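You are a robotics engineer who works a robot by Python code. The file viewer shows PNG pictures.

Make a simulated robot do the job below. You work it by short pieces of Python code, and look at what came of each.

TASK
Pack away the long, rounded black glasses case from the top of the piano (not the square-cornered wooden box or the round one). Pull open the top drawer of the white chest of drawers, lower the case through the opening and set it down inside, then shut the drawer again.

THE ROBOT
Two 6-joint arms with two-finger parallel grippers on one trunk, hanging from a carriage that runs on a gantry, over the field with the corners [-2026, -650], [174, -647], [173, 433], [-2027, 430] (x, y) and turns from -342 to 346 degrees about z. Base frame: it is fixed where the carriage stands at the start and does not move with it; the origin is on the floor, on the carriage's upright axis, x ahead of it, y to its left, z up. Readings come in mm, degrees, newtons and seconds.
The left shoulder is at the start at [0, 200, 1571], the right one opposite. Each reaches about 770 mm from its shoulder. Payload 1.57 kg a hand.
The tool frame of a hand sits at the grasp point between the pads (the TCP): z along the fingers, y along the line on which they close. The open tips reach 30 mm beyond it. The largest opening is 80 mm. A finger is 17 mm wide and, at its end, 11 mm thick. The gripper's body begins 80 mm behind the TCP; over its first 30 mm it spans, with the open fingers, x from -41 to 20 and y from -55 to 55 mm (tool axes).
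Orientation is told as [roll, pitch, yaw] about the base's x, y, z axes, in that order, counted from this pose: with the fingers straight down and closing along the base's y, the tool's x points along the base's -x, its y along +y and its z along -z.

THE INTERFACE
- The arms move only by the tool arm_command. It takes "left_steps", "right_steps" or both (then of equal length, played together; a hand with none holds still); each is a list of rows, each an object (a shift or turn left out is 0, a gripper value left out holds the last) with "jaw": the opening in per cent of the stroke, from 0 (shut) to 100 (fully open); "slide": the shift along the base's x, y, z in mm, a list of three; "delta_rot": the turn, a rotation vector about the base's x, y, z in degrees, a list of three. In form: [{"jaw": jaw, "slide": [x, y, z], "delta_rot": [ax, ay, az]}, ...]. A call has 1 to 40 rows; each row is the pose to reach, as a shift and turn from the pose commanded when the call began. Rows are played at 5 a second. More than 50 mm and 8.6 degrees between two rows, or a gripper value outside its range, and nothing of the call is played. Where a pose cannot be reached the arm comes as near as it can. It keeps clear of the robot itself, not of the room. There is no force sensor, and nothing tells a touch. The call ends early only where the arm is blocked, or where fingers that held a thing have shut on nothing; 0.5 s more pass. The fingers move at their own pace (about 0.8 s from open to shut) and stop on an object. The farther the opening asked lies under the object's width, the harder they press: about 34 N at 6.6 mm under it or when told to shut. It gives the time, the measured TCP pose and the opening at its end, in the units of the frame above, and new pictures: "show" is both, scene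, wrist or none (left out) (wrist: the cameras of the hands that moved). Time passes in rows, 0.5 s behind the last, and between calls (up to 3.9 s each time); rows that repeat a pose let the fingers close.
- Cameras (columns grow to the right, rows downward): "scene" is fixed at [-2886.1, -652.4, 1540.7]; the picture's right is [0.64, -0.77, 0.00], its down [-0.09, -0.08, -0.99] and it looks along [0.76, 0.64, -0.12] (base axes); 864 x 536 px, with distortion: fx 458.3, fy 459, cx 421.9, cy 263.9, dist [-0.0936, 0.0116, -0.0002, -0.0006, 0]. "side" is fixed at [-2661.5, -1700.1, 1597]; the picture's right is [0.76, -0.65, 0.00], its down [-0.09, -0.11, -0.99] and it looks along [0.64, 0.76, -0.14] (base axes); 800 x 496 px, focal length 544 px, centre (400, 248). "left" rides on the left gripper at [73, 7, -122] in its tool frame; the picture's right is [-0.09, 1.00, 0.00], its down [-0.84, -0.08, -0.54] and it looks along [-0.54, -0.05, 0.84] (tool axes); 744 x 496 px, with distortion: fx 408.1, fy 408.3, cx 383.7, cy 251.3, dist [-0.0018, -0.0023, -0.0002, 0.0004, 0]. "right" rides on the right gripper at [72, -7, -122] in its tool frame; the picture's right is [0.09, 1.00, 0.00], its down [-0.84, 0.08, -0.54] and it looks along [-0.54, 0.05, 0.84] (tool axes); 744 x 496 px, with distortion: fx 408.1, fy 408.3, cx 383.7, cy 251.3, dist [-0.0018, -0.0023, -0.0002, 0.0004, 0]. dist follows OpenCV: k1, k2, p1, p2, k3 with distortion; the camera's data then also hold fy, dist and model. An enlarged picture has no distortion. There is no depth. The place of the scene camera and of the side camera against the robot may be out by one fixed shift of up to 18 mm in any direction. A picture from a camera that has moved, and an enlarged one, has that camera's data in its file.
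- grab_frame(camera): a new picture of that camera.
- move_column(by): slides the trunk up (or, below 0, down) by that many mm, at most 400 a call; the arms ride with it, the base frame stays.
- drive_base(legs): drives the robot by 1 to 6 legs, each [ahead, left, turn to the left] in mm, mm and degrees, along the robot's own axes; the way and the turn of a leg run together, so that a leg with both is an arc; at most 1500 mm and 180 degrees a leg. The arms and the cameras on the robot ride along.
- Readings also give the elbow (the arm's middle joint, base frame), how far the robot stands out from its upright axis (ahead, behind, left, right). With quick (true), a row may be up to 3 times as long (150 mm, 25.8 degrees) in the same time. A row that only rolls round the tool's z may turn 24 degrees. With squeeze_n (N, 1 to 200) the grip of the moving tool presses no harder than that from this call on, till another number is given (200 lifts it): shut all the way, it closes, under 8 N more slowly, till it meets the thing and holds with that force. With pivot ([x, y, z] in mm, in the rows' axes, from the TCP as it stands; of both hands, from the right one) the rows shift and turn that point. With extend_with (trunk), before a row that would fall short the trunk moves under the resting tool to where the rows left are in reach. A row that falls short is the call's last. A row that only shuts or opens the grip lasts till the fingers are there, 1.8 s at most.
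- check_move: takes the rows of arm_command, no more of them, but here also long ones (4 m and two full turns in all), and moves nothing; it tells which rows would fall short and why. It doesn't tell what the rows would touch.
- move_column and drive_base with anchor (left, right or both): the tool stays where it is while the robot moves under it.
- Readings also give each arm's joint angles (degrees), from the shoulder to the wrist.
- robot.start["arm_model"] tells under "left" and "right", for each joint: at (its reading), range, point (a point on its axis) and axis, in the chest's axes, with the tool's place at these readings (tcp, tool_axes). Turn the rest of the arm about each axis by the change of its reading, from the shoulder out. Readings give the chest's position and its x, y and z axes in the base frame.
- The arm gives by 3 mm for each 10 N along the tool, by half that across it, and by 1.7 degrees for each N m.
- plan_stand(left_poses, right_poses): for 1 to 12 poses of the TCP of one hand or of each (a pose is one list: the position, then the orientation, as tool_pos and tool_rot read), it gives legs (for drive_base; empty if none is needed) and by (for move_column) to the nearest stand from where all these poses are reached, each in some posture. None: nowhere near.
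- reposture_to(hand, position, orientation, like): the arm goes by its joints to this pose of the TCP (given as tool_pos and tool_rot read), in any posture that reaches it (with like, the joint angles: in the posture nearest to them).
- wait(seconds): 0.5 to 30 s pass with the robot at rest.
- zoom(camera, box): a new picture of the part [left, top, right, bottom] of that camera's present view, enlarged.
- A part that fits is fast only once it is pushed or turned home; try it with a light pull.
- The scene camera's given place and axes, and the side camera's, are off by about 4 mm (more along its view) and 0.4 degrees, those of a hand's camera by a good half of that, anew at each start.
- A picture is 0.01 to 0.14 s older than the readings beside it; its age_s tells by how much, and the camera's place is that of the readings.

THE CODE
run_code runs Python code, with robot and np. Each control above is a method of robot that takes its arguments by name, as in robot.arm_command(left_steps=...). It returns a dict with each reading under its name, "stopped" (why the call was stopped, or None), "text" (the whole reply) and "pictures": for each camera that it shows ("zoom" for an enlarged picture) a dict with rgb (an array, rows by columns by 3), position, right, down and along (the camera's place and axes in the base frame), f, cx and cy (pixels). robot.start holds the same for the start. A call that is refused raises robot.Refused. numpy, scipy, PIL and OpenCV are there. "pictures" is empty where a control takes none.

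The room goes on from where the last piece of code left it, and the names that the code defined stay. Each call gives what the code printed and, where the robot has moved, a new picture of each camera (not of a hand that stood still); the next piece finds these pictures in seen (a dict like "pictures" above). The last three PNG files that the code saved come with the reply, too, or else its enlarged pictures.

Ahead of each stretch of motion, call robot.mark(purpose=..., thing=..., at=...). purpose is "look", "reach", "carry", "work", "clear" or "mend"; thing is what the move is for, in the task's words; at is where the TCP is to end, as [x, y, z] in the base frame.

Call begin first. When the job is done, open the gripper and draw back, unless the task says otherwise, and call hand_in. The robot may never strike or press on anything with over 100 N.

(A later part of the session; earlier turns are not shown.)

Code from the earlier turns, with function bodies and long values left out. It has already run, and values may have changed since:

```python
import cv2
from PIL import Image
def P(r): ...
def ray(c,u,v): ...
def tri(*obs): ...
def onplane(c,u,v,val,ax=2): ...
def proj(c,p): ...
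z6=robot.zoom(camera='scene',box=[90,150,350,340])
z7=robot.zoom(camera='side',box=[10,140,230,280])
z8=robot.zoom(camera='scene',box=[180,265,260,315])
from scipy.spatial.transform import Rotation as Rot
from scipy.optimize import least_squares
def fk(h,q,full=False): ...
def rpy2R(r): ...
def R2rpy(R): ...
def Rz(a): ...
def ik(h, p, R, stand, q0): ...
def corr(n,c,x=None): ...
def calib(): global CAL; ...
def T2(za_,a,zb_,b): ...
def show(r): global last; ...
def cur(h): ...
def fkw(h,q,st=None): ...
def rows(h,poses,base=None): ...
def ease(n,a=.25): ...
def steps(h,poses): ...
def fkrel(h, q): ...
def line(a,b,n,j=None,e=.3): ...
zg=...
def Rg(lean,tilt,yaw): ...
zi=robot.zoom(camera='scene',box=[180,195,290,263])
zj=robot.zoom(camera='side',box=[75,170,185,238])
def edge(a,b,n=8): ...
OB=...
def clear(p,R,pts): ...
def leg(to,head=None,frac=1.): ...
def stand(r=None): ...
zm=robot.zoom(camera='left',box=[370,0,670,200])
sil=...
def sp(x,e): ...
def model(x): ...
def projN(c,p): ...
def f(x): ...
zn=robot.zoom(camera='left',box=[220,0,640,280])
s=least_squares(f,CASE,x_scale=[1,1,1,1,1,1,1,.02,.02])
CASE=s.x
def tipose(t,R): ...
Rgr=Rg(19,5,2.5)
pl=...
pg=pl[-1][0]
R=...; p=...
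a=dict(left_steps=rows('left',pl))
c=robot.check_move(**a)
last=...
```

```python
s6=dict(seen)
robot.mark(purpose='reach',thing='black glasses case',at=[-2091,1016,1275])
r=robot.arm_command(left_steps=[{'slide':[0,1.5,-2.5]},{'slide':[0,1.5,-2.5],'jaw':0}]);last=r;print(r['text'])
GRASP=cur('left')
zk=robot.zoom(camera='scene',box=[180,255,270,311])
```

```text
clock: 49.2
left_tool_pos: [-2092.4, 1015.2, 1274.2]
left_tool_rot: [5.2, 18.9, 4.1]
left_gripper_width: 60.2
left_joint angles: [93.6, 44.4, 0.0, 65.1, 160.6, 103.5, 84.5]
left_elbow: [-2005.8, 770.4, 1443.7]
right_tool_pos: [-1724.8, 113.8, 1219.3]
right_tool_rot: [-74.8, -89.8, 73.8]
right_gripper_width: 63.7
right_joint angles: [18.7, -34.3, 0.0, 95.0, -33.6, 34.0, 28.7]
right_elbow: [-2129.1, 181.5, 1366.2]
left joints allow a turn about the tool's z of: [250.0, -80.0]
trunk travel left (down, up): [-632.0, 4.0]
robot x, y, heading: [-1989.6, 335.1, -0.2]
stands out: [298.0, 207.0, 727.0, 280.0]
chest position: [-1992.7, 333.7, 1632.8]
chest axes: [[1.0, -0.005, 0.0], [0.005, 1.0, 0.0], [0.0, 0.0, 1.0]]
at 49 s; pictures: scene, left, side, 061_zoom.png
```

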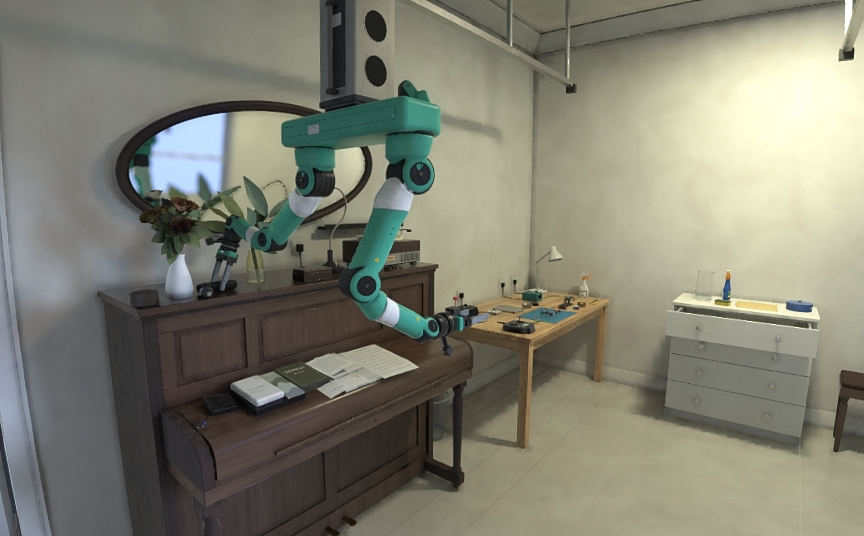

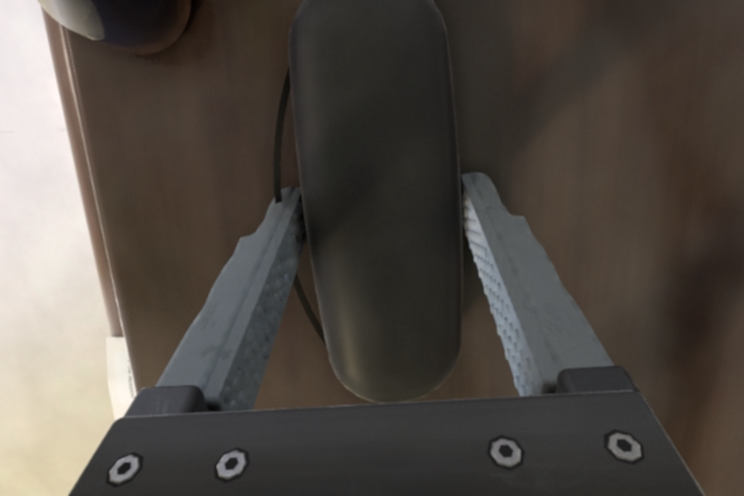

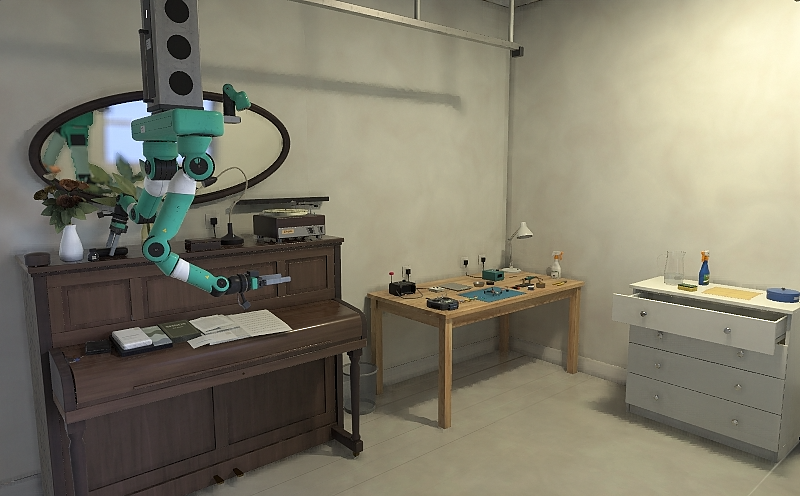

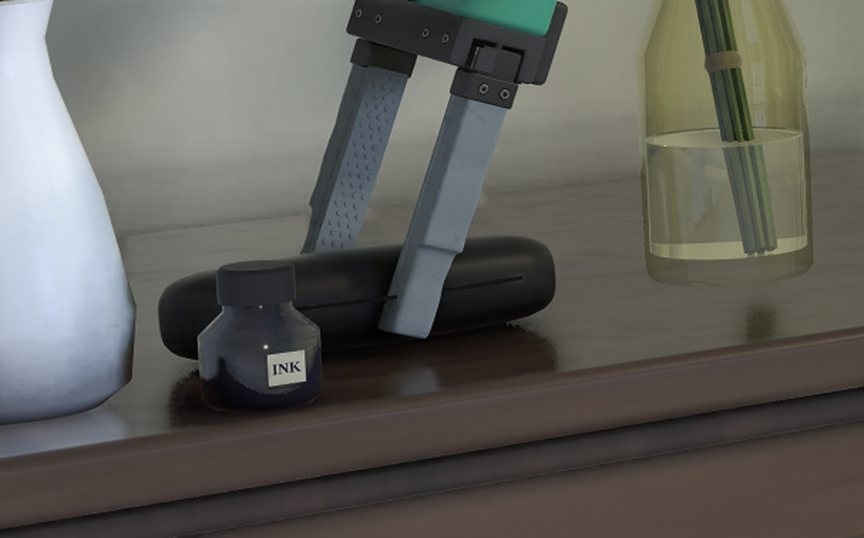

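```python
s7=dict(seen)
b1=T2(z6,(680,341),z7,(650,357));b2=T2(z6,(757,333),z7,(756,349));print('box',b1,b2)
OB['box']=np.array([b1[0]+(b2[0]-b1[0])*t-[0,0,d] for t in np.linspace(0,1,8) for d in(0,15,30)])
OB['ink']=np.array([[-2180+r_*np.cos(t),931+r_*np.sin(t),z] for t in np.linspace(0,6.28,20) for r_,z in((24,1245),(24,1265),(15,1288))])
OB['blue']=np.vstack([OB['blue'],[-1842,998,1362]]);OB['ctr']=np.vstack([OB['ctr'],[-1970,1006,1502]])
cc=CASE.copy();cc[1]-=2
CT=(model(cc)[::5]-GRASP[0])@GRASP[1]
from scipy.spatial.distance import cdist
from scipy.interpolate import PchipInterpolator
st=stand();sh=np.array([st[0],st[1],0])+Rz(st[2])@[0,199.6,0]
p0,Rc=cur('left');d=p0-sh;a0=np.degrees(np.arctan2(d[1],d[0]));r0=np.hypot(*d[:2]);print(a0,r0)
# row: azimuth, radius, z, extra tilt, yaw
K=np.array([[0,a0,r0,p0[2],0,0],[1,a0,r0-2,p0[2]+7,2.5,0],[3,a0-1.3,r0-16,1298,10,-1],[5,a0-5.5,445,1302,15,-5],[7,a0-14,408,1300,18,-13],[10,a0-31,390,1298,19,-29],[14,a0-56,405,1298,15,-52],[19,a0-87,462,1300,4,-80],[22,2.5,482,1300,0.4,-91],[23,1,485,1300,0,-92.5]])
I=PchipInterpolator(K[:,0],K[:,1:])
pl=[];q=last['left_joint angles']
for i in range(1,24):
    az,rr,z,tl,yw=I(i);p=np.array([sh[0]+rr*np.cos(np.radians(az)),sh[1]+rr*np.sin(np.radians(az)),z]);R=Rz(yw)@Rot.from_euler('x',tl,degrees=True).as_matrix()@Rc
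    pl.append((p,R));q,e=ik('left',p,R,st,q);cw=CT@R.T+p
    cl={k:min(clear(p,R,v),round(cdist(cw,v).min())) for k,v in OB.items()}
    print(i,p.round(),q,e,sorted(cl.items(),key=lambda t:t[1])[:3],round(cw[:,2].min()-1237.5))
a=dict(left_steps=rows('left',pl));c=robot.check_move(**a);print(c['text'],steps('left',pl))
```

```text
box (array([-1757.8,   938.8,  1287. ]), [0.3, 0.3]) (array([-1612.4,   931.8,  1286.3]), [1.0, 1.0])
101.80265564749857 492.3109782787401
1 [-2092.  1013.  1281.] [ 93.6  41.9   0.   71.5 160.6 104.8  83.9] 0.0 [('ctr', 2), ('dark', 11), ('ink', 34)] 7
2 [-2088.  1009.  1291.] [ 93.2  38.6   0.   80.  160.6 106.2  83.6] 0.0 [('ctr', 11), ('dark', 19), ('ink', 33)] 16
3 [-2079.  1002.  1298.] [ 92.2  34.8   0.   88.4 160.7 107.2  83.6] 0.0 [('ctr', 22), ('dark', 30), ('rose', 30)] 23
4 [-2063.   990.  1301.] [ 90.3  30.8   0.   96.1 160.6 108.2  83.7] 0.0 [('rose', 35), ('ink', 36), ('ctr', 37)] 25
5 [-2041.   976.  1302.] [ 87.4  26.6   0.  103.4 160.4 109.2  83.8] 0.0 [('ink', 46), ('rose', 53), ('ctr', 55)] 26
6 [-2011.   957.  1301.] [ 83.1  22.2   0.  110.5 160.  110.2  84.1] 0.0 [('bottle', 60), ('blue', 62), ('ink', 67)] 25
7 [-1976.   941.  1300.] [ 77.7  18.8   0.  115.5 159.6 110.8  84.6] 0.0 [('bottle', 54), ('blue', 69), ('ctr', 94)] 24
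8 [-1940.   929.  1299.] [ 72.1  17.    0.  117.9 159.3 111.1  85. ] 0.0 [('bottle', 46), ('blue', 70), ('ctr', 107)] 23
9 [-1902.   915.  1298.] [ 66.   15.8   0.  119.6 159.  111.3  85.5] 0.0 [('bottle', 56), ('blue', 62), ('box', 74)] 22
10 [-1863.   902.  1298.] [ 59.9  15.3   0.  120.1 158.8 111.4  85.9] 0.0 [('box', 52), ('blue', 62), ('bottle', 72)] 21
11 [-1825.   887.  1298.] [ 53.7  15.9   0.  119.4 158.5 111.7  86.1] 0.0 [('box', 34), ('blue', 84), ('bottle', 85)] 22
12 [-1785.   870.  1298.] [ 47.5  17.1   0.  117.7 158.3 112.4  86.3] 0.0 [('box', 14), ('blue', 93), ('bottle', 112)] 22
13 [-1746.   849.  1298.] [ 41.2  18.9   0.  115.4 158.  113.1  86.4] 0.0 [('box', 26), ('blue', 116), ('bottle', 150)] 22
14 [-1709.   824.  1298.] [ 35.   20.8   0.  112.7 157.8 113.8  86.5] 0.0 [('box', 38), ('blue', 152), ('bottle', 193)] 22
15 [-1672.   795.  1298.] [ 28.8  23.3   0.  108.9 157.7 114.4  86.6] 0.0 [('box', 61), ('blue', 195), ('bottle', 239)] 23
16 [-1634.   763.  1299.] [ 22.5  26.9   0.  103.2 157.7 114.8  86.8] 0.0 [('box', 88), ('blue', 242), ('bottle', 289)] 23
17 [-1598.   727.  1299.] [ 16.4  31.    0.   96.4 157.9 114.8  87.2] 0.0 [('box', 121), ('blue', 292), ('bottle', 342)] 24
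18 [-1568.   689.  1300.] [ 10.7  35.    0.   89.4 158.1 114.3  87.8] 0.0 [('box', 161), ('blue', 341), ('bottle', 392)] 25
19 [-1545.   651.  1300.] [  5.6  38.3   0.   83.2 158.4 113.5  88.5] 0.0 [('box', 203), ('blue', 385), ('bottle', 437)] 26
20 [-1529.   614.  1300.] [  0.9  41.    0.   78.  158.6 112.7  89.2] 0.0 [('box', 243), ('blue', 424), ('bottle', 477)] 26
21 [-1517.   579.  1300.] [ -3.3  43.5   0.   73.  158.9 111.7  90.1] 0.0 [('box', 280), ('blue', 460), ('bottle', 513)] 26
22 [-1510.   554.  1300.] [ -6.2  45.4   0.   69.4 159.1 110.8  90.6] 0.0 [('box', 306), ('blue', 484), ('bottle', 538)] 26
23 [-1507.   542.  1300.] [ -7.6  46.4   0.   67.4 159.2 110.2  90.8] 0.0 [('box', 319), ('blue', 497), ('bottle', 550)] 26
every row is in reach (np.float64(50.9), np.float64(6.4))
at 49 s; pictures: scene, side
```

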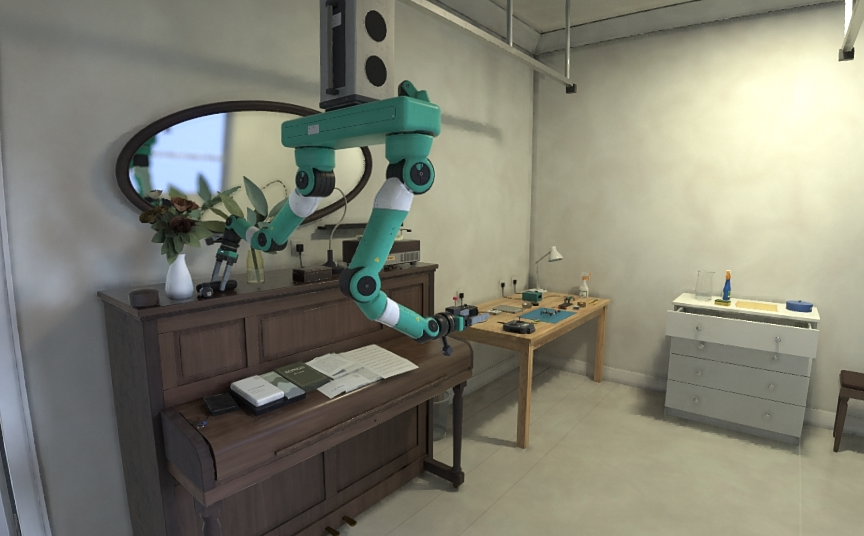

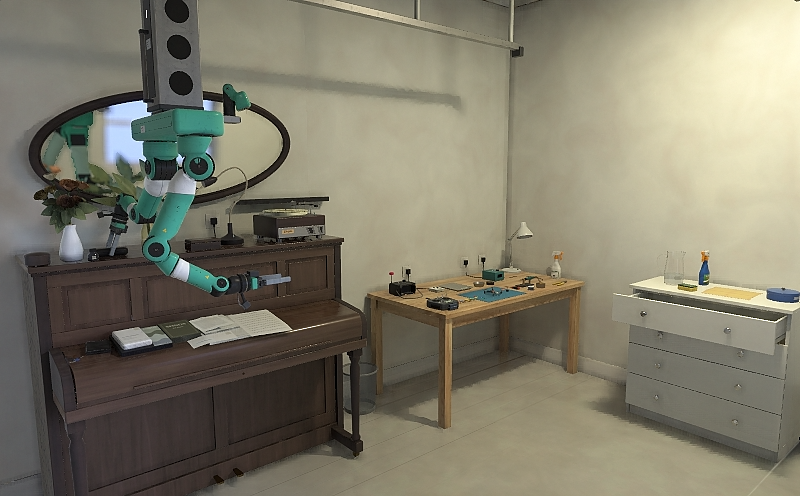

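```python
K=np.array([[0,a0,r0,p0[2],0,0],[1,a0,r0-3,p0[2]+6,3.5,0],[3,a0-1.2,r0-17,1297,11,-1],[5,a0-5.5,440,1301,17,-5],[7,a0-14,395,1300,22,-13],[10,a0-31,357,1298,26,-28],[14,a0-55,360,1297,24,-50],[20,a0-87,432,1302,12,-80],[23,3.5,458,1305,7,-90],[24,2,461,1305,6.5,-91.5]])
I=PchipInterpolator(K[:,0],K[:,1:])
pl=[];q=last['left_joint angles'];mn=[]
for i in range(1,25):
    az,rr,z,tl,yw=I(i);p=np.array([sh[0]+rr*np.cos(np.radians(az)),sh[1]+rr*np.sin(np.radians(az)),z]);R=Rz(yw)@Rot.from_euler('x',tl,degrees=True).as_matrix()@Rc
    pl.append((p,R));q,e=ik('left',p,R,st,q);cw=CT@R.T+p
    cl={k:min(clear(p,R,v),round(cdist(cw,v).min())) for k,v in OB.items()};mn.append(min(cl.values()))
    print(i,q[3:6],e,min(cl.items(),key=lambda t:t[1]),round(cw[:,2].min()-1237.5),round((p+R@[-8.5,-42,30])[2]-1237.5))
a=dict(left_steps=rows('left',pl));c=robot.check_move(**a);print(c['text'],steps('left',pl))
if 'every row' in c['text'] and min(mn[3:])>25 and steps('left',pl)[0]<49:
    robot.mark(purpose='carry',thing='black glasses case',at=pl[-1][0].tolist())
    r=robot.arm_command(**a);last=r;print(r['text'])
    zk=robot.zoom(camera='scene',box=[90,150,350,340])
```

```text
1 [ 73.2 160.7 104.5] 0.0 ('ctr', 3) 6 6
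2 [ 81.7 160.8 105.8] 0.0 ('ctr', 14) 15 13
3 [ 89.8 160.8 106.6] 0.0 ('ctr', 27) 22 18
4 [ 98.  160.8 107.4] 0.0 ('ink', 34) 24 19
5 [106.5 160.6 108.1] 0.0 ('ink', 44) 25 19
6 [114.7 160.3 108.4] 0.0 ('ink', 66) 24 17
7 [121.4 159.8 108.2] 0.0 ('bottle', 64) 23 16
8 [126.2 159.2 107.6] 0.0 ('bottle', 67) 22 14
9 [129.9 158.3 106.9] 0.0 ('bottle', 84) 21 13
10 [131.3 157.7 106.6] 0.0 ('box', 79) 21 12
11 [130.9 157.3 106.9] 0.0 ('box', 59) 20 12
12 [130.4 156.9 107.5] 0.0 ('box', 50) 20 12
13 [129.7 156.6 108.2] 0.0 ('box', 65) 20 12
14 [128.9 156.3 109.1] 0.0 ('box', 69) 20 12
15 [127.1 156.2 110.2] 0.0 ('box', 85) 20 13
16 [123.6 156.3 111.5] 0.0 ('box', 103) 21 14
17 [118.8 156.5 112.7] 0.0 ('box', 124) 22 16
18 [113.1 156.8 113.5] 0.0 ('box', 147) 24 18
19 [107.2 157.1 113.9] 0.0 ('box', 173) 25 20
20 [101.9 157.3 114.1] 0.0 ('box', 205) 27 22
21 [ 96.8 157.4 114.2] 0.0 ('box', 238) 28 25
22 [ 91.8 157.6 114.1] 0.0 ('box', 270) 30 27
23 [ 88.2 157.8 113.9] 0.0 ('box', 294) 30 28
24 [ 86.6 157.9 113.6] 0.0 ('box', 306) 30 29
every row is in reach (np.float64(40.4), np.float64(5.7))
clock: 54.6
left_tool_pos: [-1530.6, 551.3, 1305.8]
left_tool_rot: [12.2, 18.4, -85.3]
left_gripper_width: 60.2
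left_joint angles: [-7.2, 37.0, 0.0, 86.8, 157.8, 113.5, 89.4]
left_elbow: [-1782.9, 504.1, 1413.2]
right_tool_pos: [-1724.8, 113.7, 1219.3]
right_tool_rot: [-74.0, -89.8, 73.0]
right_gripper_width: 63.7
right_joint angles: [18.7, -34.3, 0.0, 95.0, -33.6, 34.0, 28.6]
right_elbow: [-2129.1, 181.5, 1366.2]
left joints allow a turn about the tool's z of: [260.0, -80.0]
trunk travel left (down, up): [-632.0, 4.0]
robot x, y, heading: [-1989.6, 335.1, -0.2]
stands out: [507.0, 207.0, 270.0, 280.0]
chest position: [-1992.7, 333.6, 1632.8]
chest axes: [[1.0, -0.005, 0.0], [0.005, 1.0, 0.0], [0.0, 0.0, 1.0]]
at 55 s; pictures: scene, left, side, 067_zoom.png
```

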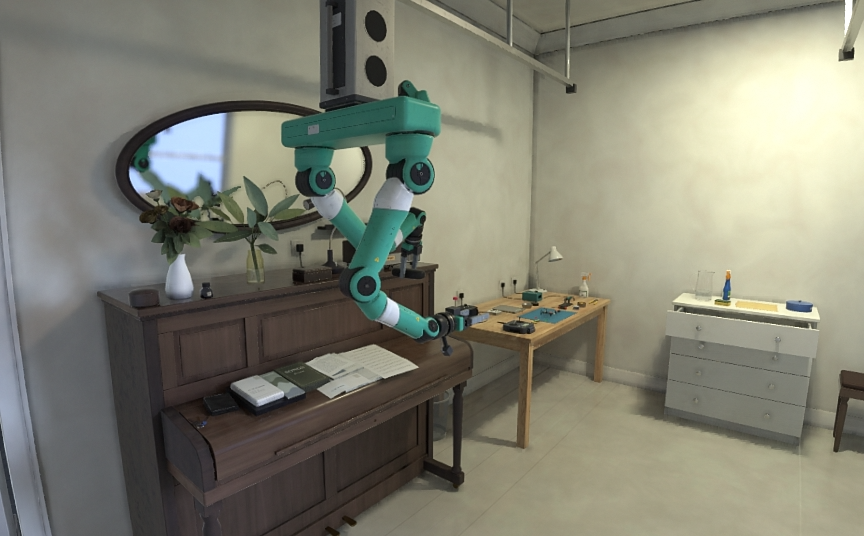

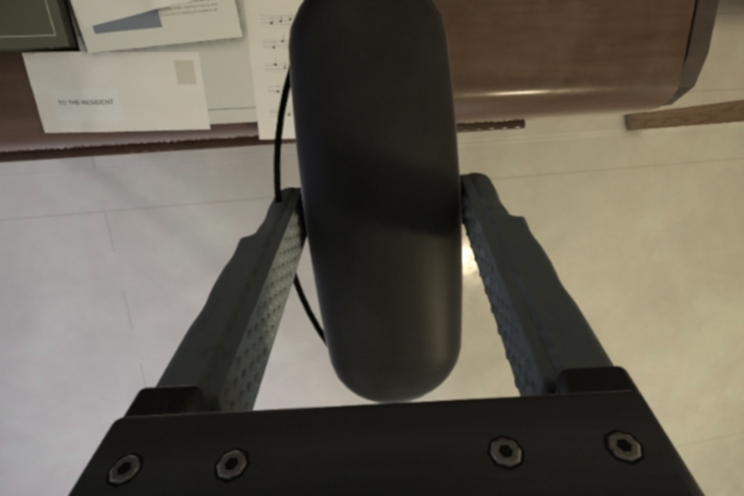

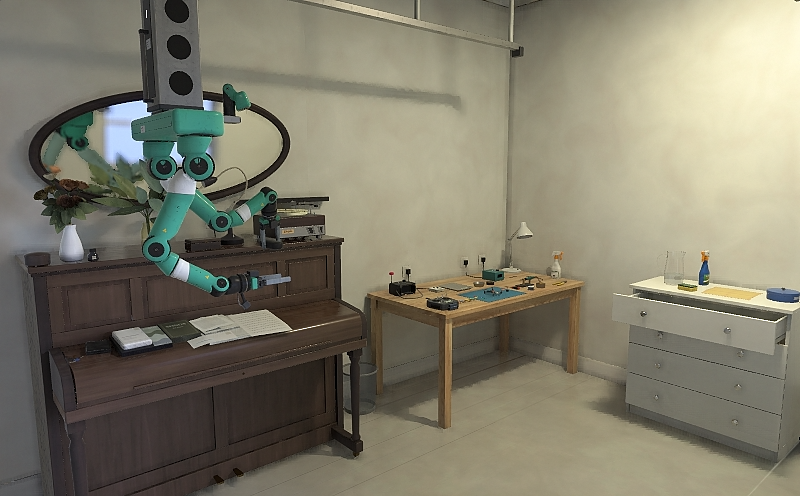

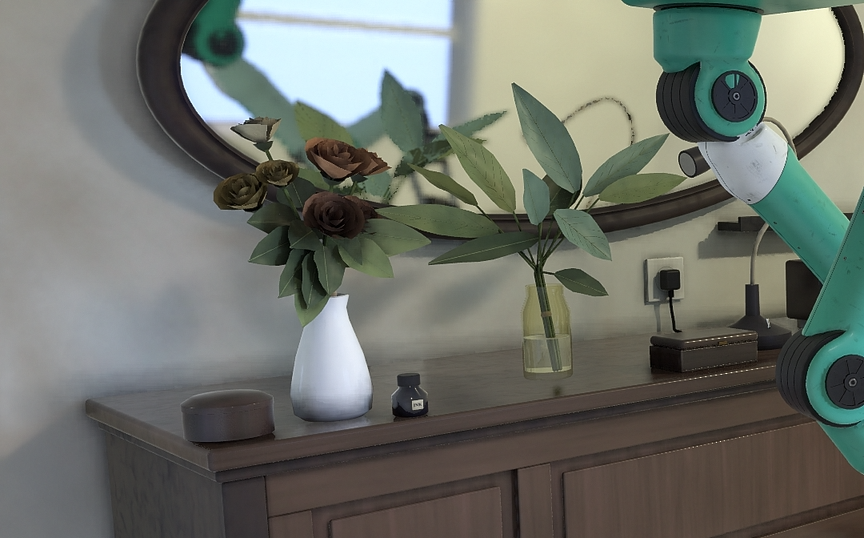

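```python
robot.mark(purpose='carry',thing='black glasses case',at=[622,-260,1305])
TO=[164,-472]
lg=leg(TO,frac=.64);print(lg)
r=robot.drive_base(legs=[lg]);show(r)
if r['stopped'] is None and r['left_gripper_width']>55:
    lg=leg(TO);print(lg)
    r=robot.drive_base(legs=[lg]);last=r;print(r['text'])
```

```text
[1382.8, -508.7, 0]
stopped: None
  clock 61.6
  left_tool_pos [-194.4, 26.1, 1305.5]
  left_tool_rot [12.2, 18.4, -85.8]
  left_gripper_width 60.2
  left_joint angles [-7.1, 36.9, 0.0, 86.9, 157.8, 113.5, 89.4]
  right_tool_pos [-393.9, -406.9, 1218.9]
  right_tool_rot [-77.1, -89.8, 75.5]
  right_gripper_width 63.7
  right_joint angles [18.7, -34.3, 0.0, 95.0, -33.6, 34.0, 28.7]
  chest position [-658.0, -186.3, 1633.6]
  robot x, y, heading [-661.3, -187.7, -0.8]
  trunk travel left (down, up) [-632.0, 4.0]
  stands out [507.0, 206.0, 270.0, 280.0]
[826.3, -272.9, 0]
clock: 66.3
left_tool_pos: [639.6, -263.5, 1305.7]
left_tool_rot: [12.2, 18.4, -86.3]
left_gripper_width: 60.2
left_joint angles: [-7.1, 36.9, 0.0, 86.9, 157.8, 113.5, 89.4]
left_elbow: [385.5, -306.9, 1411.7]
right_tool_pos: [435.5, -695.5, 1218.8]
right_tool_rot: [-70.6, -89.9, 68.6]
right_gripper_width: 63.7
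right_joint angles: [18.7, -34.3, 0.0, 95.0, -33.6, 34.0, 28.7]
right_elbow: [35.6, -622.3, 1367.5]
trunk travel left (down, up): [-632.0, 4.0]
robot x, y, heading: [175.3, -475.4, -1.4]
stands out: [507.0, 207.0, 270.0, 280.0]
chest position: [173.3, -472.6, 1632.2]
chest axes: [[0.9997, -0.0236, 0.0], [0.0236, 0.9997, 0.0001], [0.0, -0.0001, 1.0]]
at 66 s; pictures: scene, right, left, side
```

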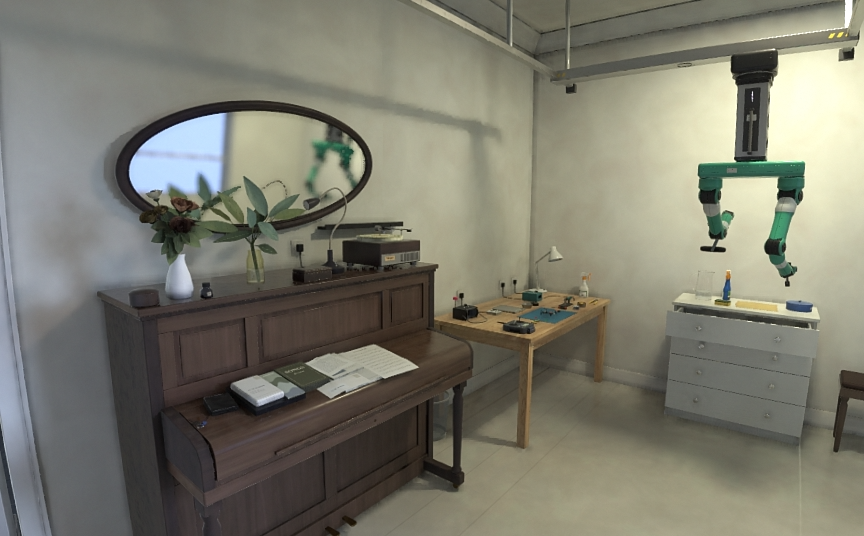

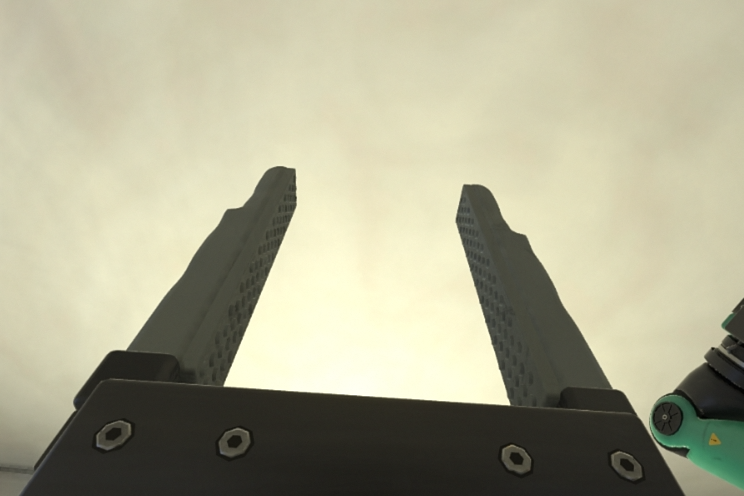

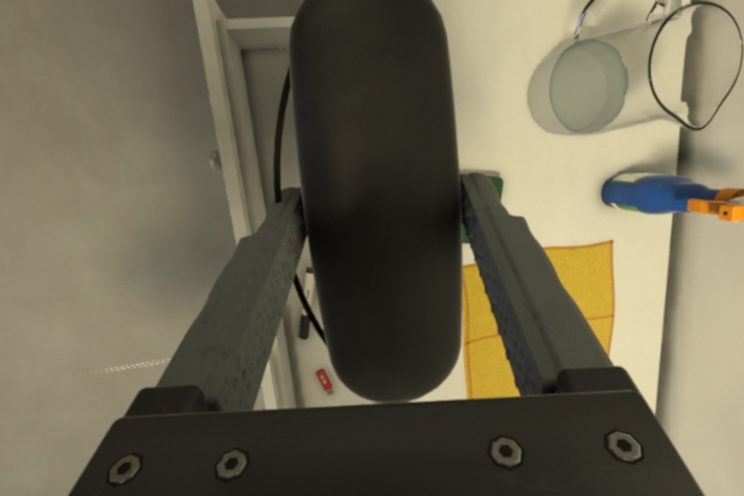

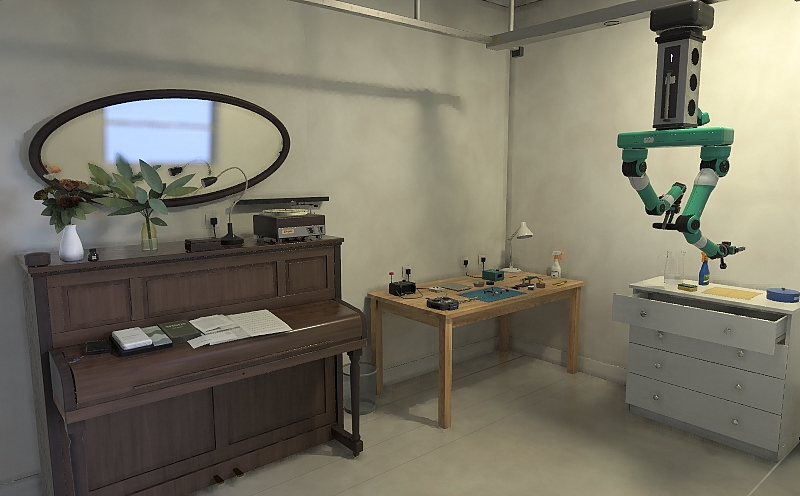

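```python
s8=dict(seen)
zo=robot.zoom(camera='left',box=[150,0,450,200]);zp=robot.zoom(camera='left',box=[200,240,455,410])
for n,uv in dict(marker1=(310,268),marker2=(303,338),usb=(324,381),corner=(243,50),e1=(290,50),e2=(300,185),e3=(318,300)).items(): print(n,onplane(s8['left'],*uv,705))
robot.mark(purpose='carry',thing='black glasses case',at=[640,-263,906])
r=robot.move_column(by=-400);last=r;print(r['text'])
```

```text
marker1 [ 588.8 -430.1  705. ]
marker2 [ 557.5 -565.1  705. ]
usb [ 585.1 -662.6  705. ]
corner [531.9 -57.6 705. ]
e1 [605.6 -61.5 705. ]
e2 [ 591.7 -278.7  705. ]
e3 [ 595.2 -493.8  705. ]
clock: 71.6
left_tool_pos: [637.9, -263.8, 906.0]
left_tool_rot: [12.2, 18.4, -86.3]
left_gripper_width: 60.2
left_joint angles: [-7.1, 36.9, 0.0, 87.2, 157.8, 113.8, 89.3]
left_elbow: [387.2, -305.3, 1011.5]
right_tool_pos: [435.6, -696.2, 819.4]
right_tool_rot: [-71.3, -89.7, 69.1]
right_gripper_width: 63.7
right_joint angles: [18.9, -34.5, 0.0, 95.3, -34.0, 33.9, 29.0]
right_elbow: [34.4, -622.9, 962.2]
trunk travel left (down, up): [-232.0, 404.0]
robot x, y, heading: [175.7, -475.4, -1.4]
stands out: [507.0, 207.0, 270.0, 280.0]
chest position: [173.3, -471.8, 1232.7]
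chest axes: [[0.9997, -0.0236, 0.0], [0.0236, 0.9997, 0.0], [0.0, 0.0, 1.0]]
at 72 s; pictures: scene, right, left, side, 072_zoom.png, 073_zoom.png
```

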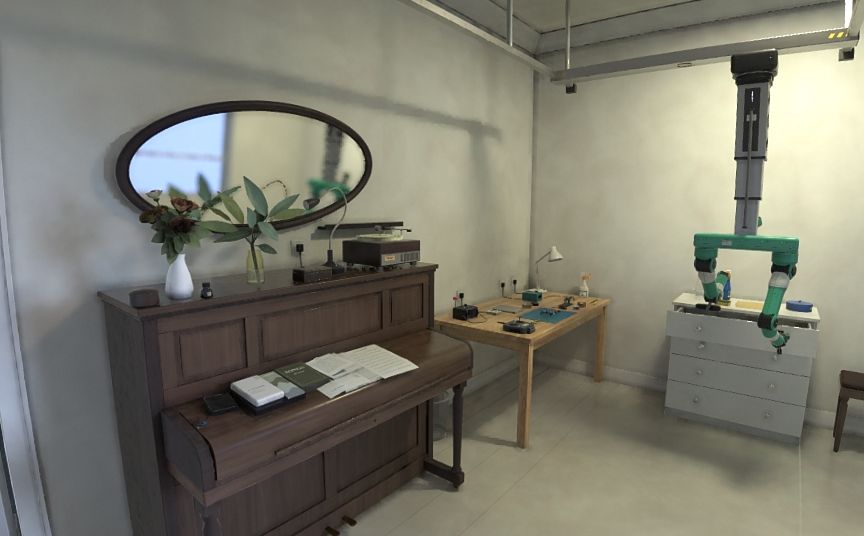

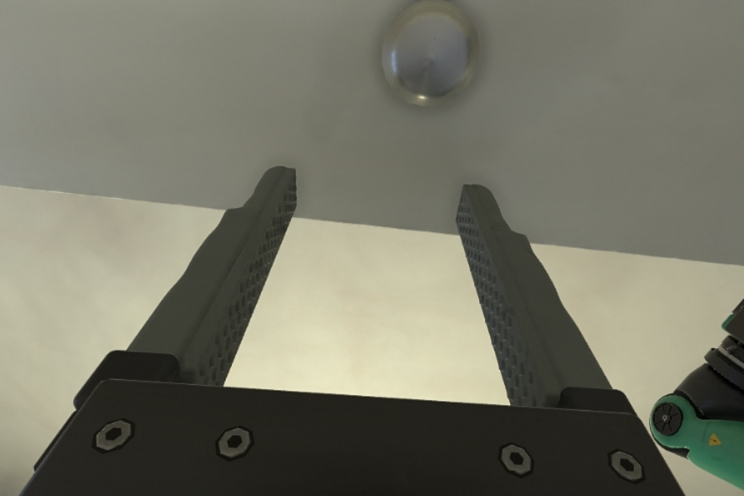

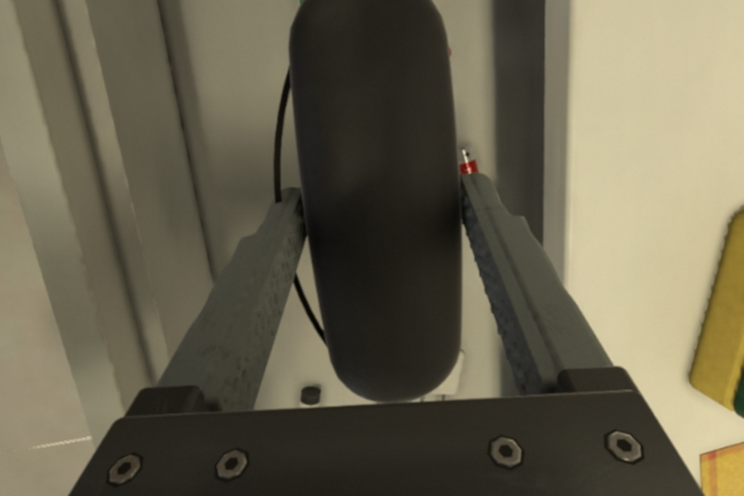

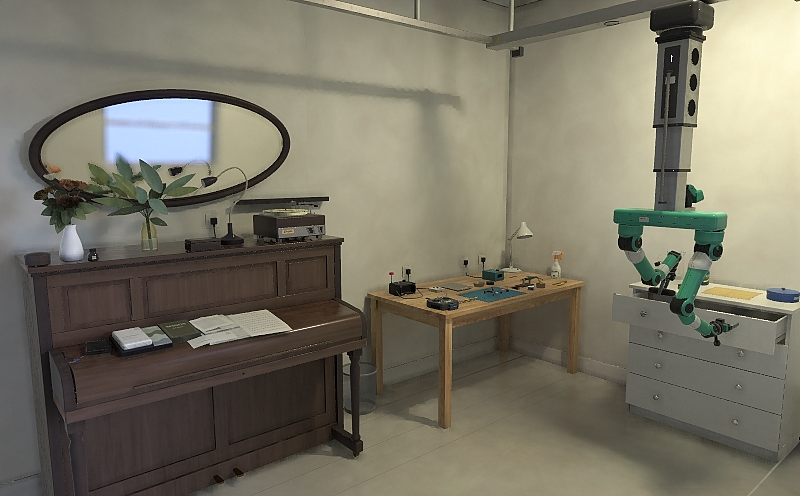

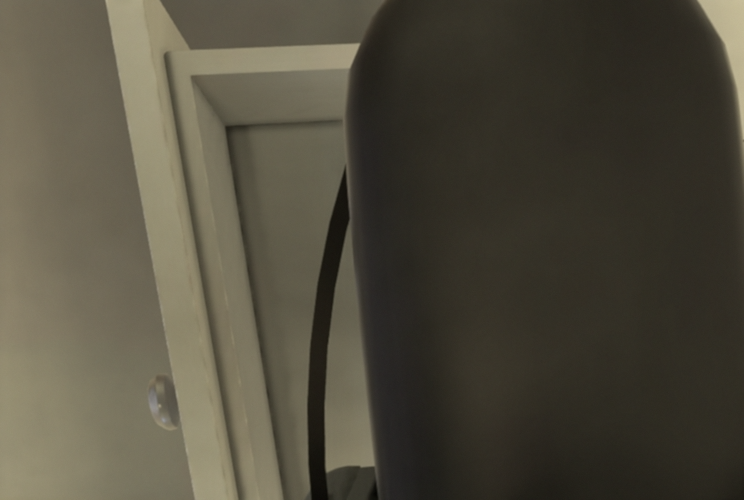

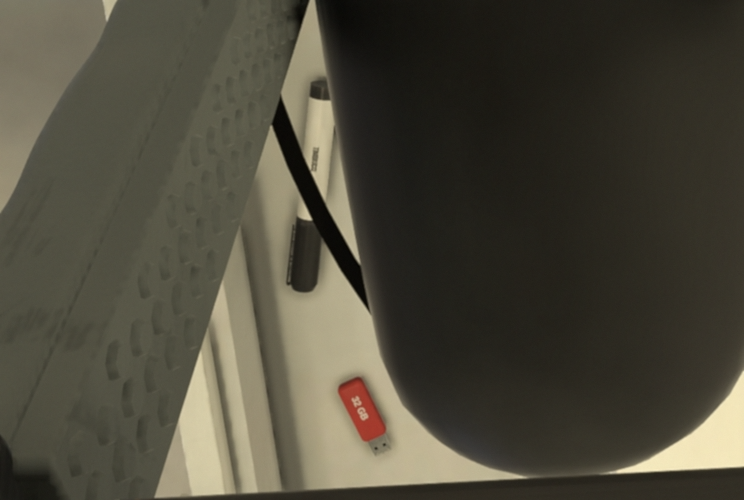

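```python
s9=dict(seen)
print('marker end',tri((P(zp),320,88),(s9['left'],311,395)))
for n,uv in dict(green=(302,2),red1=(450,52),red2=(466,155),red3=(469,170),white=(460,355),white2=(445,398),fl1=(160,0),fl2=(210,270)).items(): print(n,onplane(s9['left'],*uv,708))
def ortho(c,z=708,sc=1.3):
    ys=np.arange(-20,-900,-1/sc);xs=np.arange(800,480,-1/sc)
    Y,X=np.meshgrid(ys,xs);uv=projN(c,np.stack([X.ravel(),Y.ravel(),np.full(X.size,z)],1)).reshape(*X.shape,2).astype('float32')
    im=cv2.remap(np.ascontiguousarray(c['rgb']),uv[...,0],uv[...,1],cv2.INTER_LINEAR);im=(255*(im/255.)**.75).astype('uint8')
    for y in range(-100,-900,-100): cv2.line(im,(int((-20-y)*sc),0),(int((-20-y)*sc),im.shape[0]),(0,160,255),1);cv2.putText(im,str(y),(int((-20-y)*sc)+2,12),0,.4,(0,255,255))
    for x in range(550,800,50): cv2.line(im,(0,int((800-x)*sc)),(im.shape[1],int((800-x)*sc)),(0,160,255),1);cv2.putText(im,str(x),(2,int((800-x)*sc)-2),0,.4,(0,255,255))
    return im
Image.fromarray(np.vstack([ortho(s8['left']),ortho(s9['left'])])).save('a.png')
zq=robot.zoom(camera='left',box=[240,0,540,200]);zr=robot.zoom(camera='left',box=[270,270,510,430])
Image.fromarray(P(zq)['rgb']).save('b.png');Image.fromarray(P(zr)['rgb']).save('c.png')
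```

```text
marker end (array([ 590.2, -425.5,  732.5]), [1.5, 1.5])
green [ 625.1 -124.1  708. ]
red1 [ 735.4 -163.6  708. ]
red2 [ 745.1 -243.9  708. ]
red3 [ 747.2 -256.6  708. ]
white [ 731.  -426.7  708. ]
white2 [ 713.8 -469.2  708. ]
fl1 [ 528.5 -119.2  708. ]
fl2 [ 525.8 -314.   708. ]
at 72 s; pictures: a.png, b.png, c.png
```

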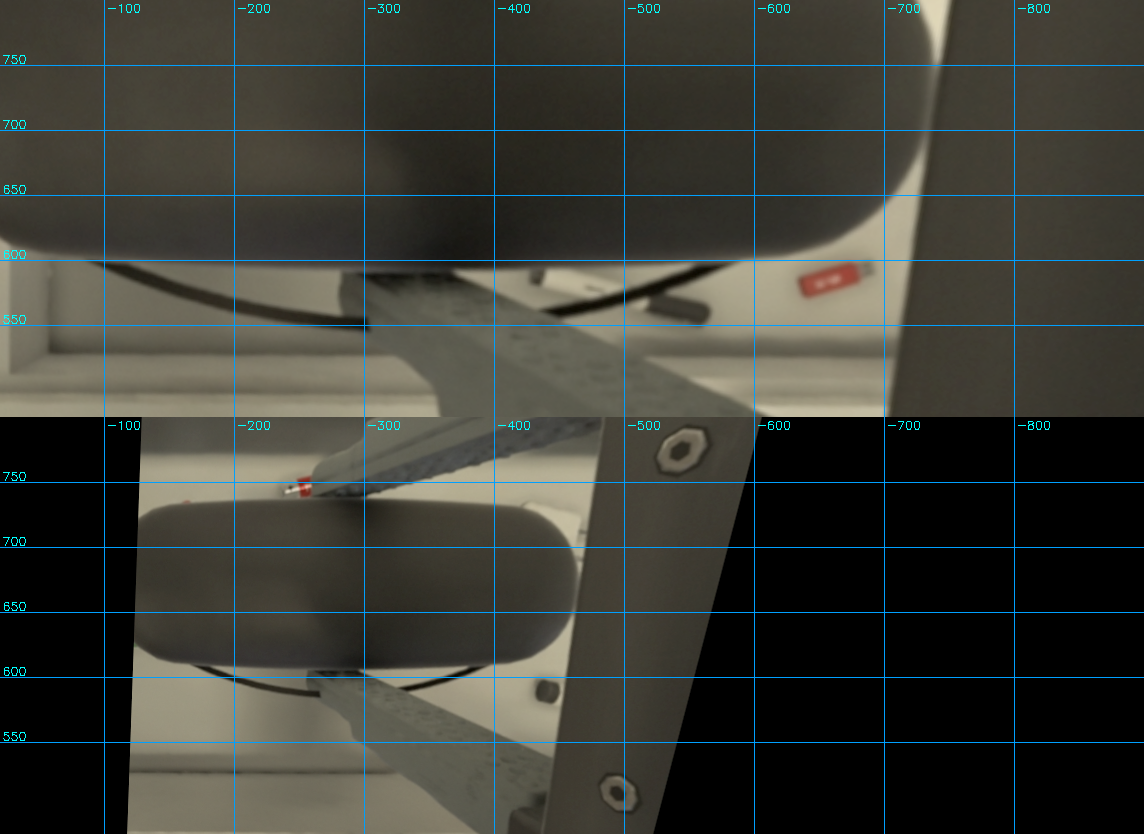

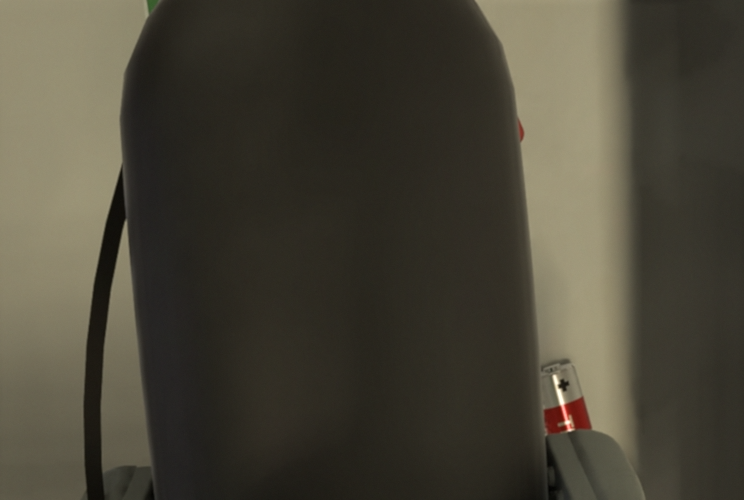

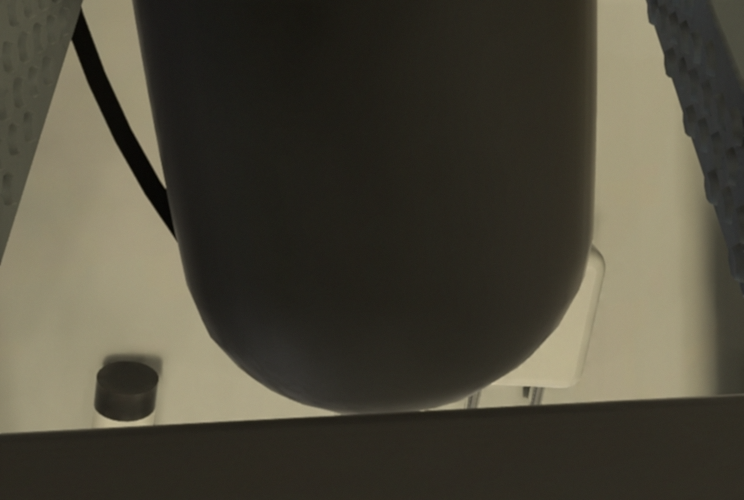

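```python
def Rd(tl,yw=-92.5): return Rz(yw)@Rot.from_euler('x',tl,degrees=True).as_matrix()@GRASP[1]
tgt=(np.array([650,-335,912.]),Rd(27))
print(ik('left',*tgt,stand(),last['left_joint angles']))
pl=line(cur('left'),tgt,5)
a=dict(left_steps=rows('left',pl));c=robot.check_move(**a);print(c['text'],steps('left',pl))
if 'every row' in c['text']:
    robot.mark(purpose='look',thing='free place inside the top drawer',at=tgt[0].tolist())
    r=robot.arm_command(**a);show(r)
    s10=robot.grab_frame(camera='left')['pictures']
    Image.fromarray(np.vstack([ortho(s9['left']),ortho(s10['left'])])).save('a.png')
```

```text
(array([-18.8,  28.3,   0. ,  97.9, 152.1, 100.6, 104. ]), 0.0)
every row is in reach (np.float64(20.7), np.float64(5.8))
stopped: None
  clock 73.2
  left_tool_pos [650.7, -334.2, 909.7]
  left_tool_rot [33.3, 15.0, -80.1]
  left_gripper_width 60.2
  left_joint angles [-18.5, 28.0, 0.0, 97.9, 152.1, 100.2, 103.9]
  right_tool_pos [435.1, -696.1, 819.8]
  right_tool_rot [-73.9, -89.8, 72.0]
  right_gripper_width 63.7
  right_joint angles [19.0, -34.4, 0.0, 95.1, -34.1, 34.1, 29.1]
  chest position [173.3, -471.8, 1232.7]
  robot x, y, heading [175.7, -475.4, -1.4]
  trunk travel left (down, up) [-232.0, 404.0]
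  stands out [525.0, 207.0, 279.0, 280.0]
at 73 s; pictures: scene, left, side, a.png
```

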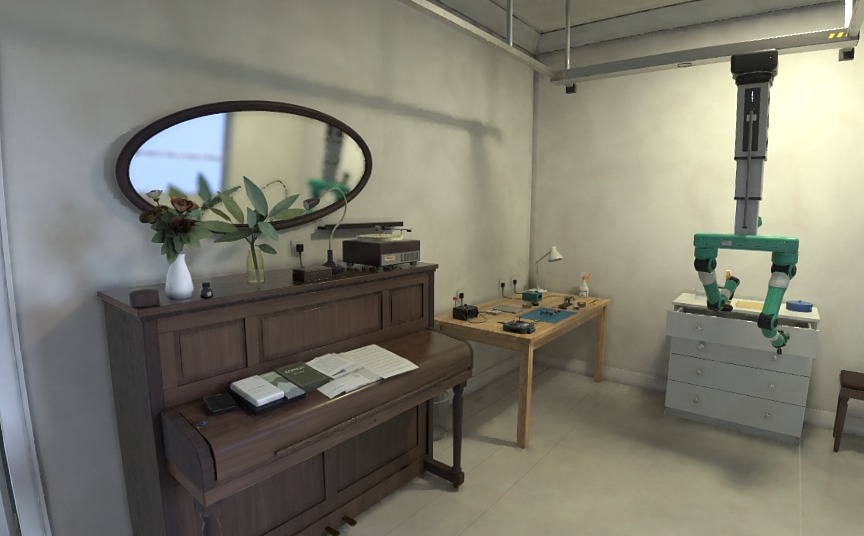

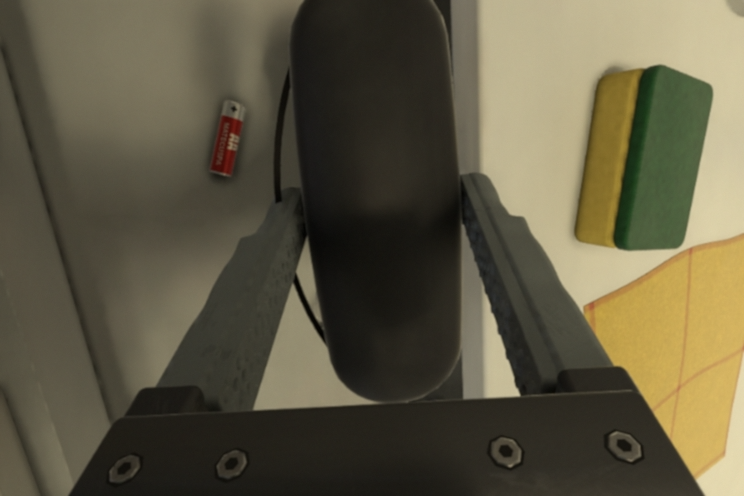

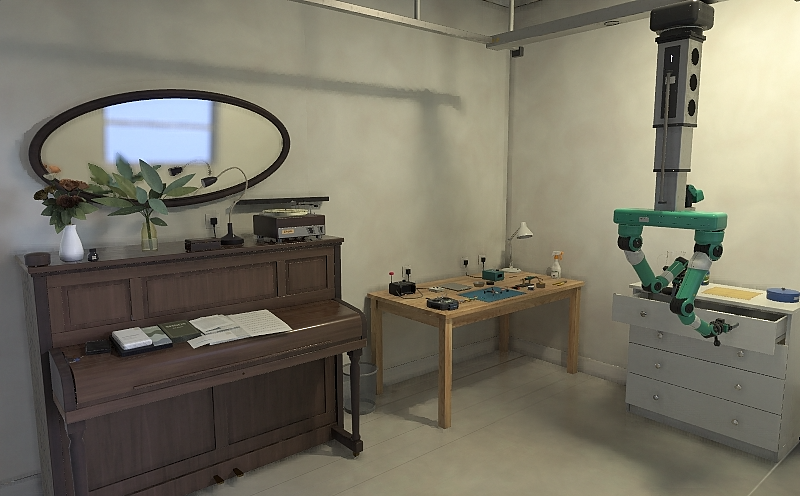

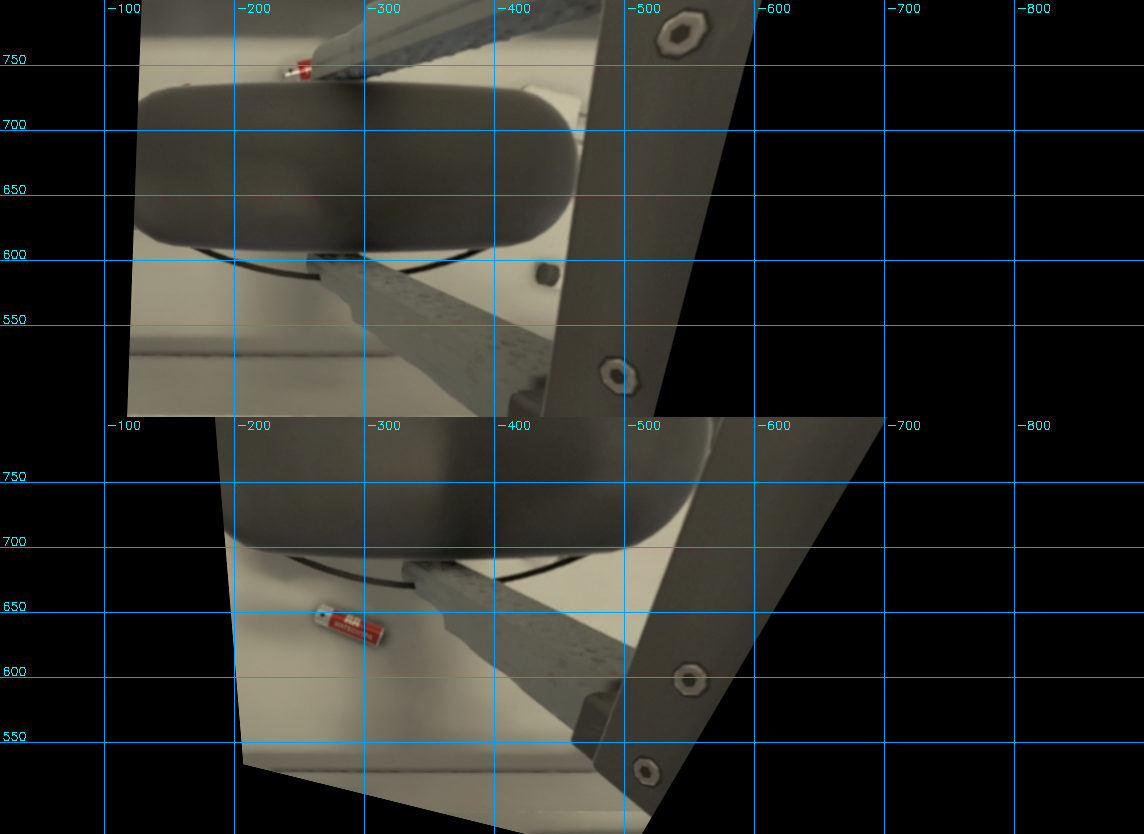

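```python
print('marker end',tri((P(zp),320.5,82),(P(zr),127,379)))
print('side bottom',onplane(corr('side',P(zg)),712,340,-868,1),onplane(corr('side',P(zg)),746,319,-868,1),onplane(corr('side',P(zg)),712,322,-868,1),'side top',onplane(corr('side',P(zg)),752,245,-868,1))
zs=robot.zoom(camera='left',box=[150,85,310,192])
zt=robot.zoom(camera='side',box=[740,300,800,360])
print('wall top inner',onplane(P(zo),191,76,835),onplane(s9['left'],83,0,835),'panel',onplane(P(zo),106,0,856),onplane(P(zo),142,0,856))
for z in (700,710,720,730): print(z,onplane(P(zo),226,126,z),onplane(s9['left'],158,0,z),onplane(s9['left'],209,270,z),onplane(s10['left'],108,421,z))
```

```text
marker end (array([ 590.9, -421.3,  734.4]), [1.3, 1.3])
side bottom [ 623.6 -868.   714.1] [ 781.6 -868.   713.6] [ 615.6 -868.   742.6] side top [ 776.  -868.   828.3]
wall top inner [530.6 -63.2 835. ] [ 531.9 -161.4  835. ] panel [499.5 -33.4 856. ] [516.4 -34.  856. ]
700 [528.1 -55.7 700. ] [ 525.  -116.4  700. ] [ 522.9 -315.9  700. ] [ 524.2 -479.8  700. ]
710 [529.3 -58.1 710. ] [ 527.7 -119.8  710. ] [ 525.6 -313.5  710. ] [ 526.  -474.4  710. ]
720 [530.5 -60.5 720. ] [ 530.4 -123.2  720. ] [ 528.4 -311.1  720. ] [ 527.7 -469.   720. ]
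730 [531.7 -62.9 730. ] [ 533.1 -126.6  730. ] [ 531.1 -308.7  730. ] [ 529.5 -463.7  730. ]
at 73 s; pictures: 082_zoom.png, 083_zoom.png
```

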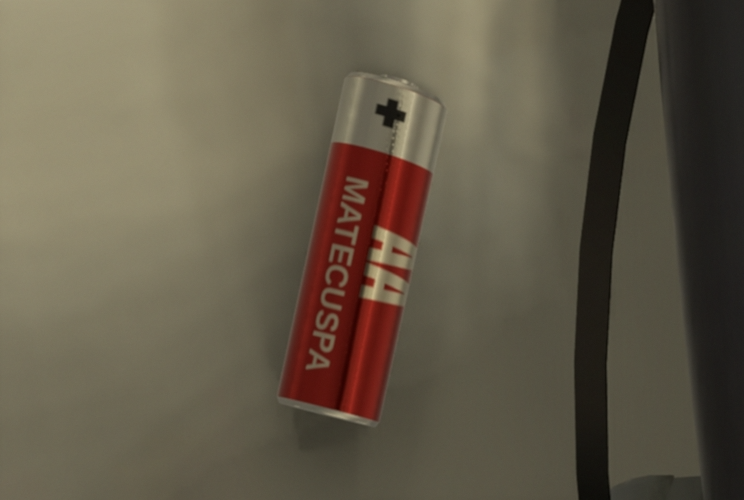

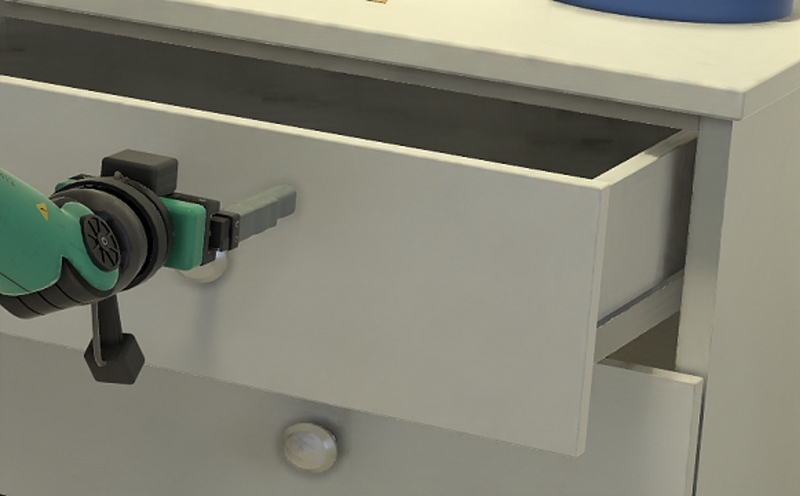

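```python
for z in (710,720,730,740):
    f_=lambda u,v:onplane(P(zs),u,v,z)
    print(z,'len',np.linalg.norm(f_(398,77)-f_(327,419)).round(1),'dia',np.linalg.norm(f_(311,240)-f_(414,260)).round(1),f_(345,75),f_(278,404))
c=corr('side',P(zt))
for y in (-848,-855,-868): print(y,[onplane(c,u,v,y,1) for u,v in [(690,134),(683,270),(680,311),(596,363)]])
print('panel top/bottom',onplane(c,600,190,-892,1),onplane(c,577,455,-892,1))
```

```text
710 len 53.9 dia 15.2 [ 642.1 -262.6  710. ] [ 623.8 -310.4  710. ]
720 len 52.2 dia 14.8 [ 640.3 -263.8  720. ] [ 622.6 -310.1  720. ]
730 len 50.6 dia 14.4 [ 638.4 -265.   730. ] [ 621.3 -309.8  730. ]
740 len 48.8 dia 13.9 [ 636.6 -266.2  740. ] [ 620.  -309.6  740. ]
-848 [array([ 854.7, -848. ,  815.7]), array([ 868.5, -848. ,  719.2]), array([ 870.6, -848. ,  690.2]), array([ 695. , -848. ,  690.8])]
-855 [array([ 826. , -855. ,  822.2]), array([ 839.7, -855. ,  726.4]), array([ 841.8, -855. ,  697.7]), array([ 667.6, -855. ,  698.3])]
-868 [array([ 772.7, -868. ,  834.1]), array([ 786.2, -868. ,  739.8]), array([ 788.3, -868. ,  711.5]), array([ 616.7, -868. ,  712.2])]
panel top/bottom [ 498.4 -892.   852. ] [ 501.8 -892.   683.6]
at 73 s; pictures: none, as the robot has not moved
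```

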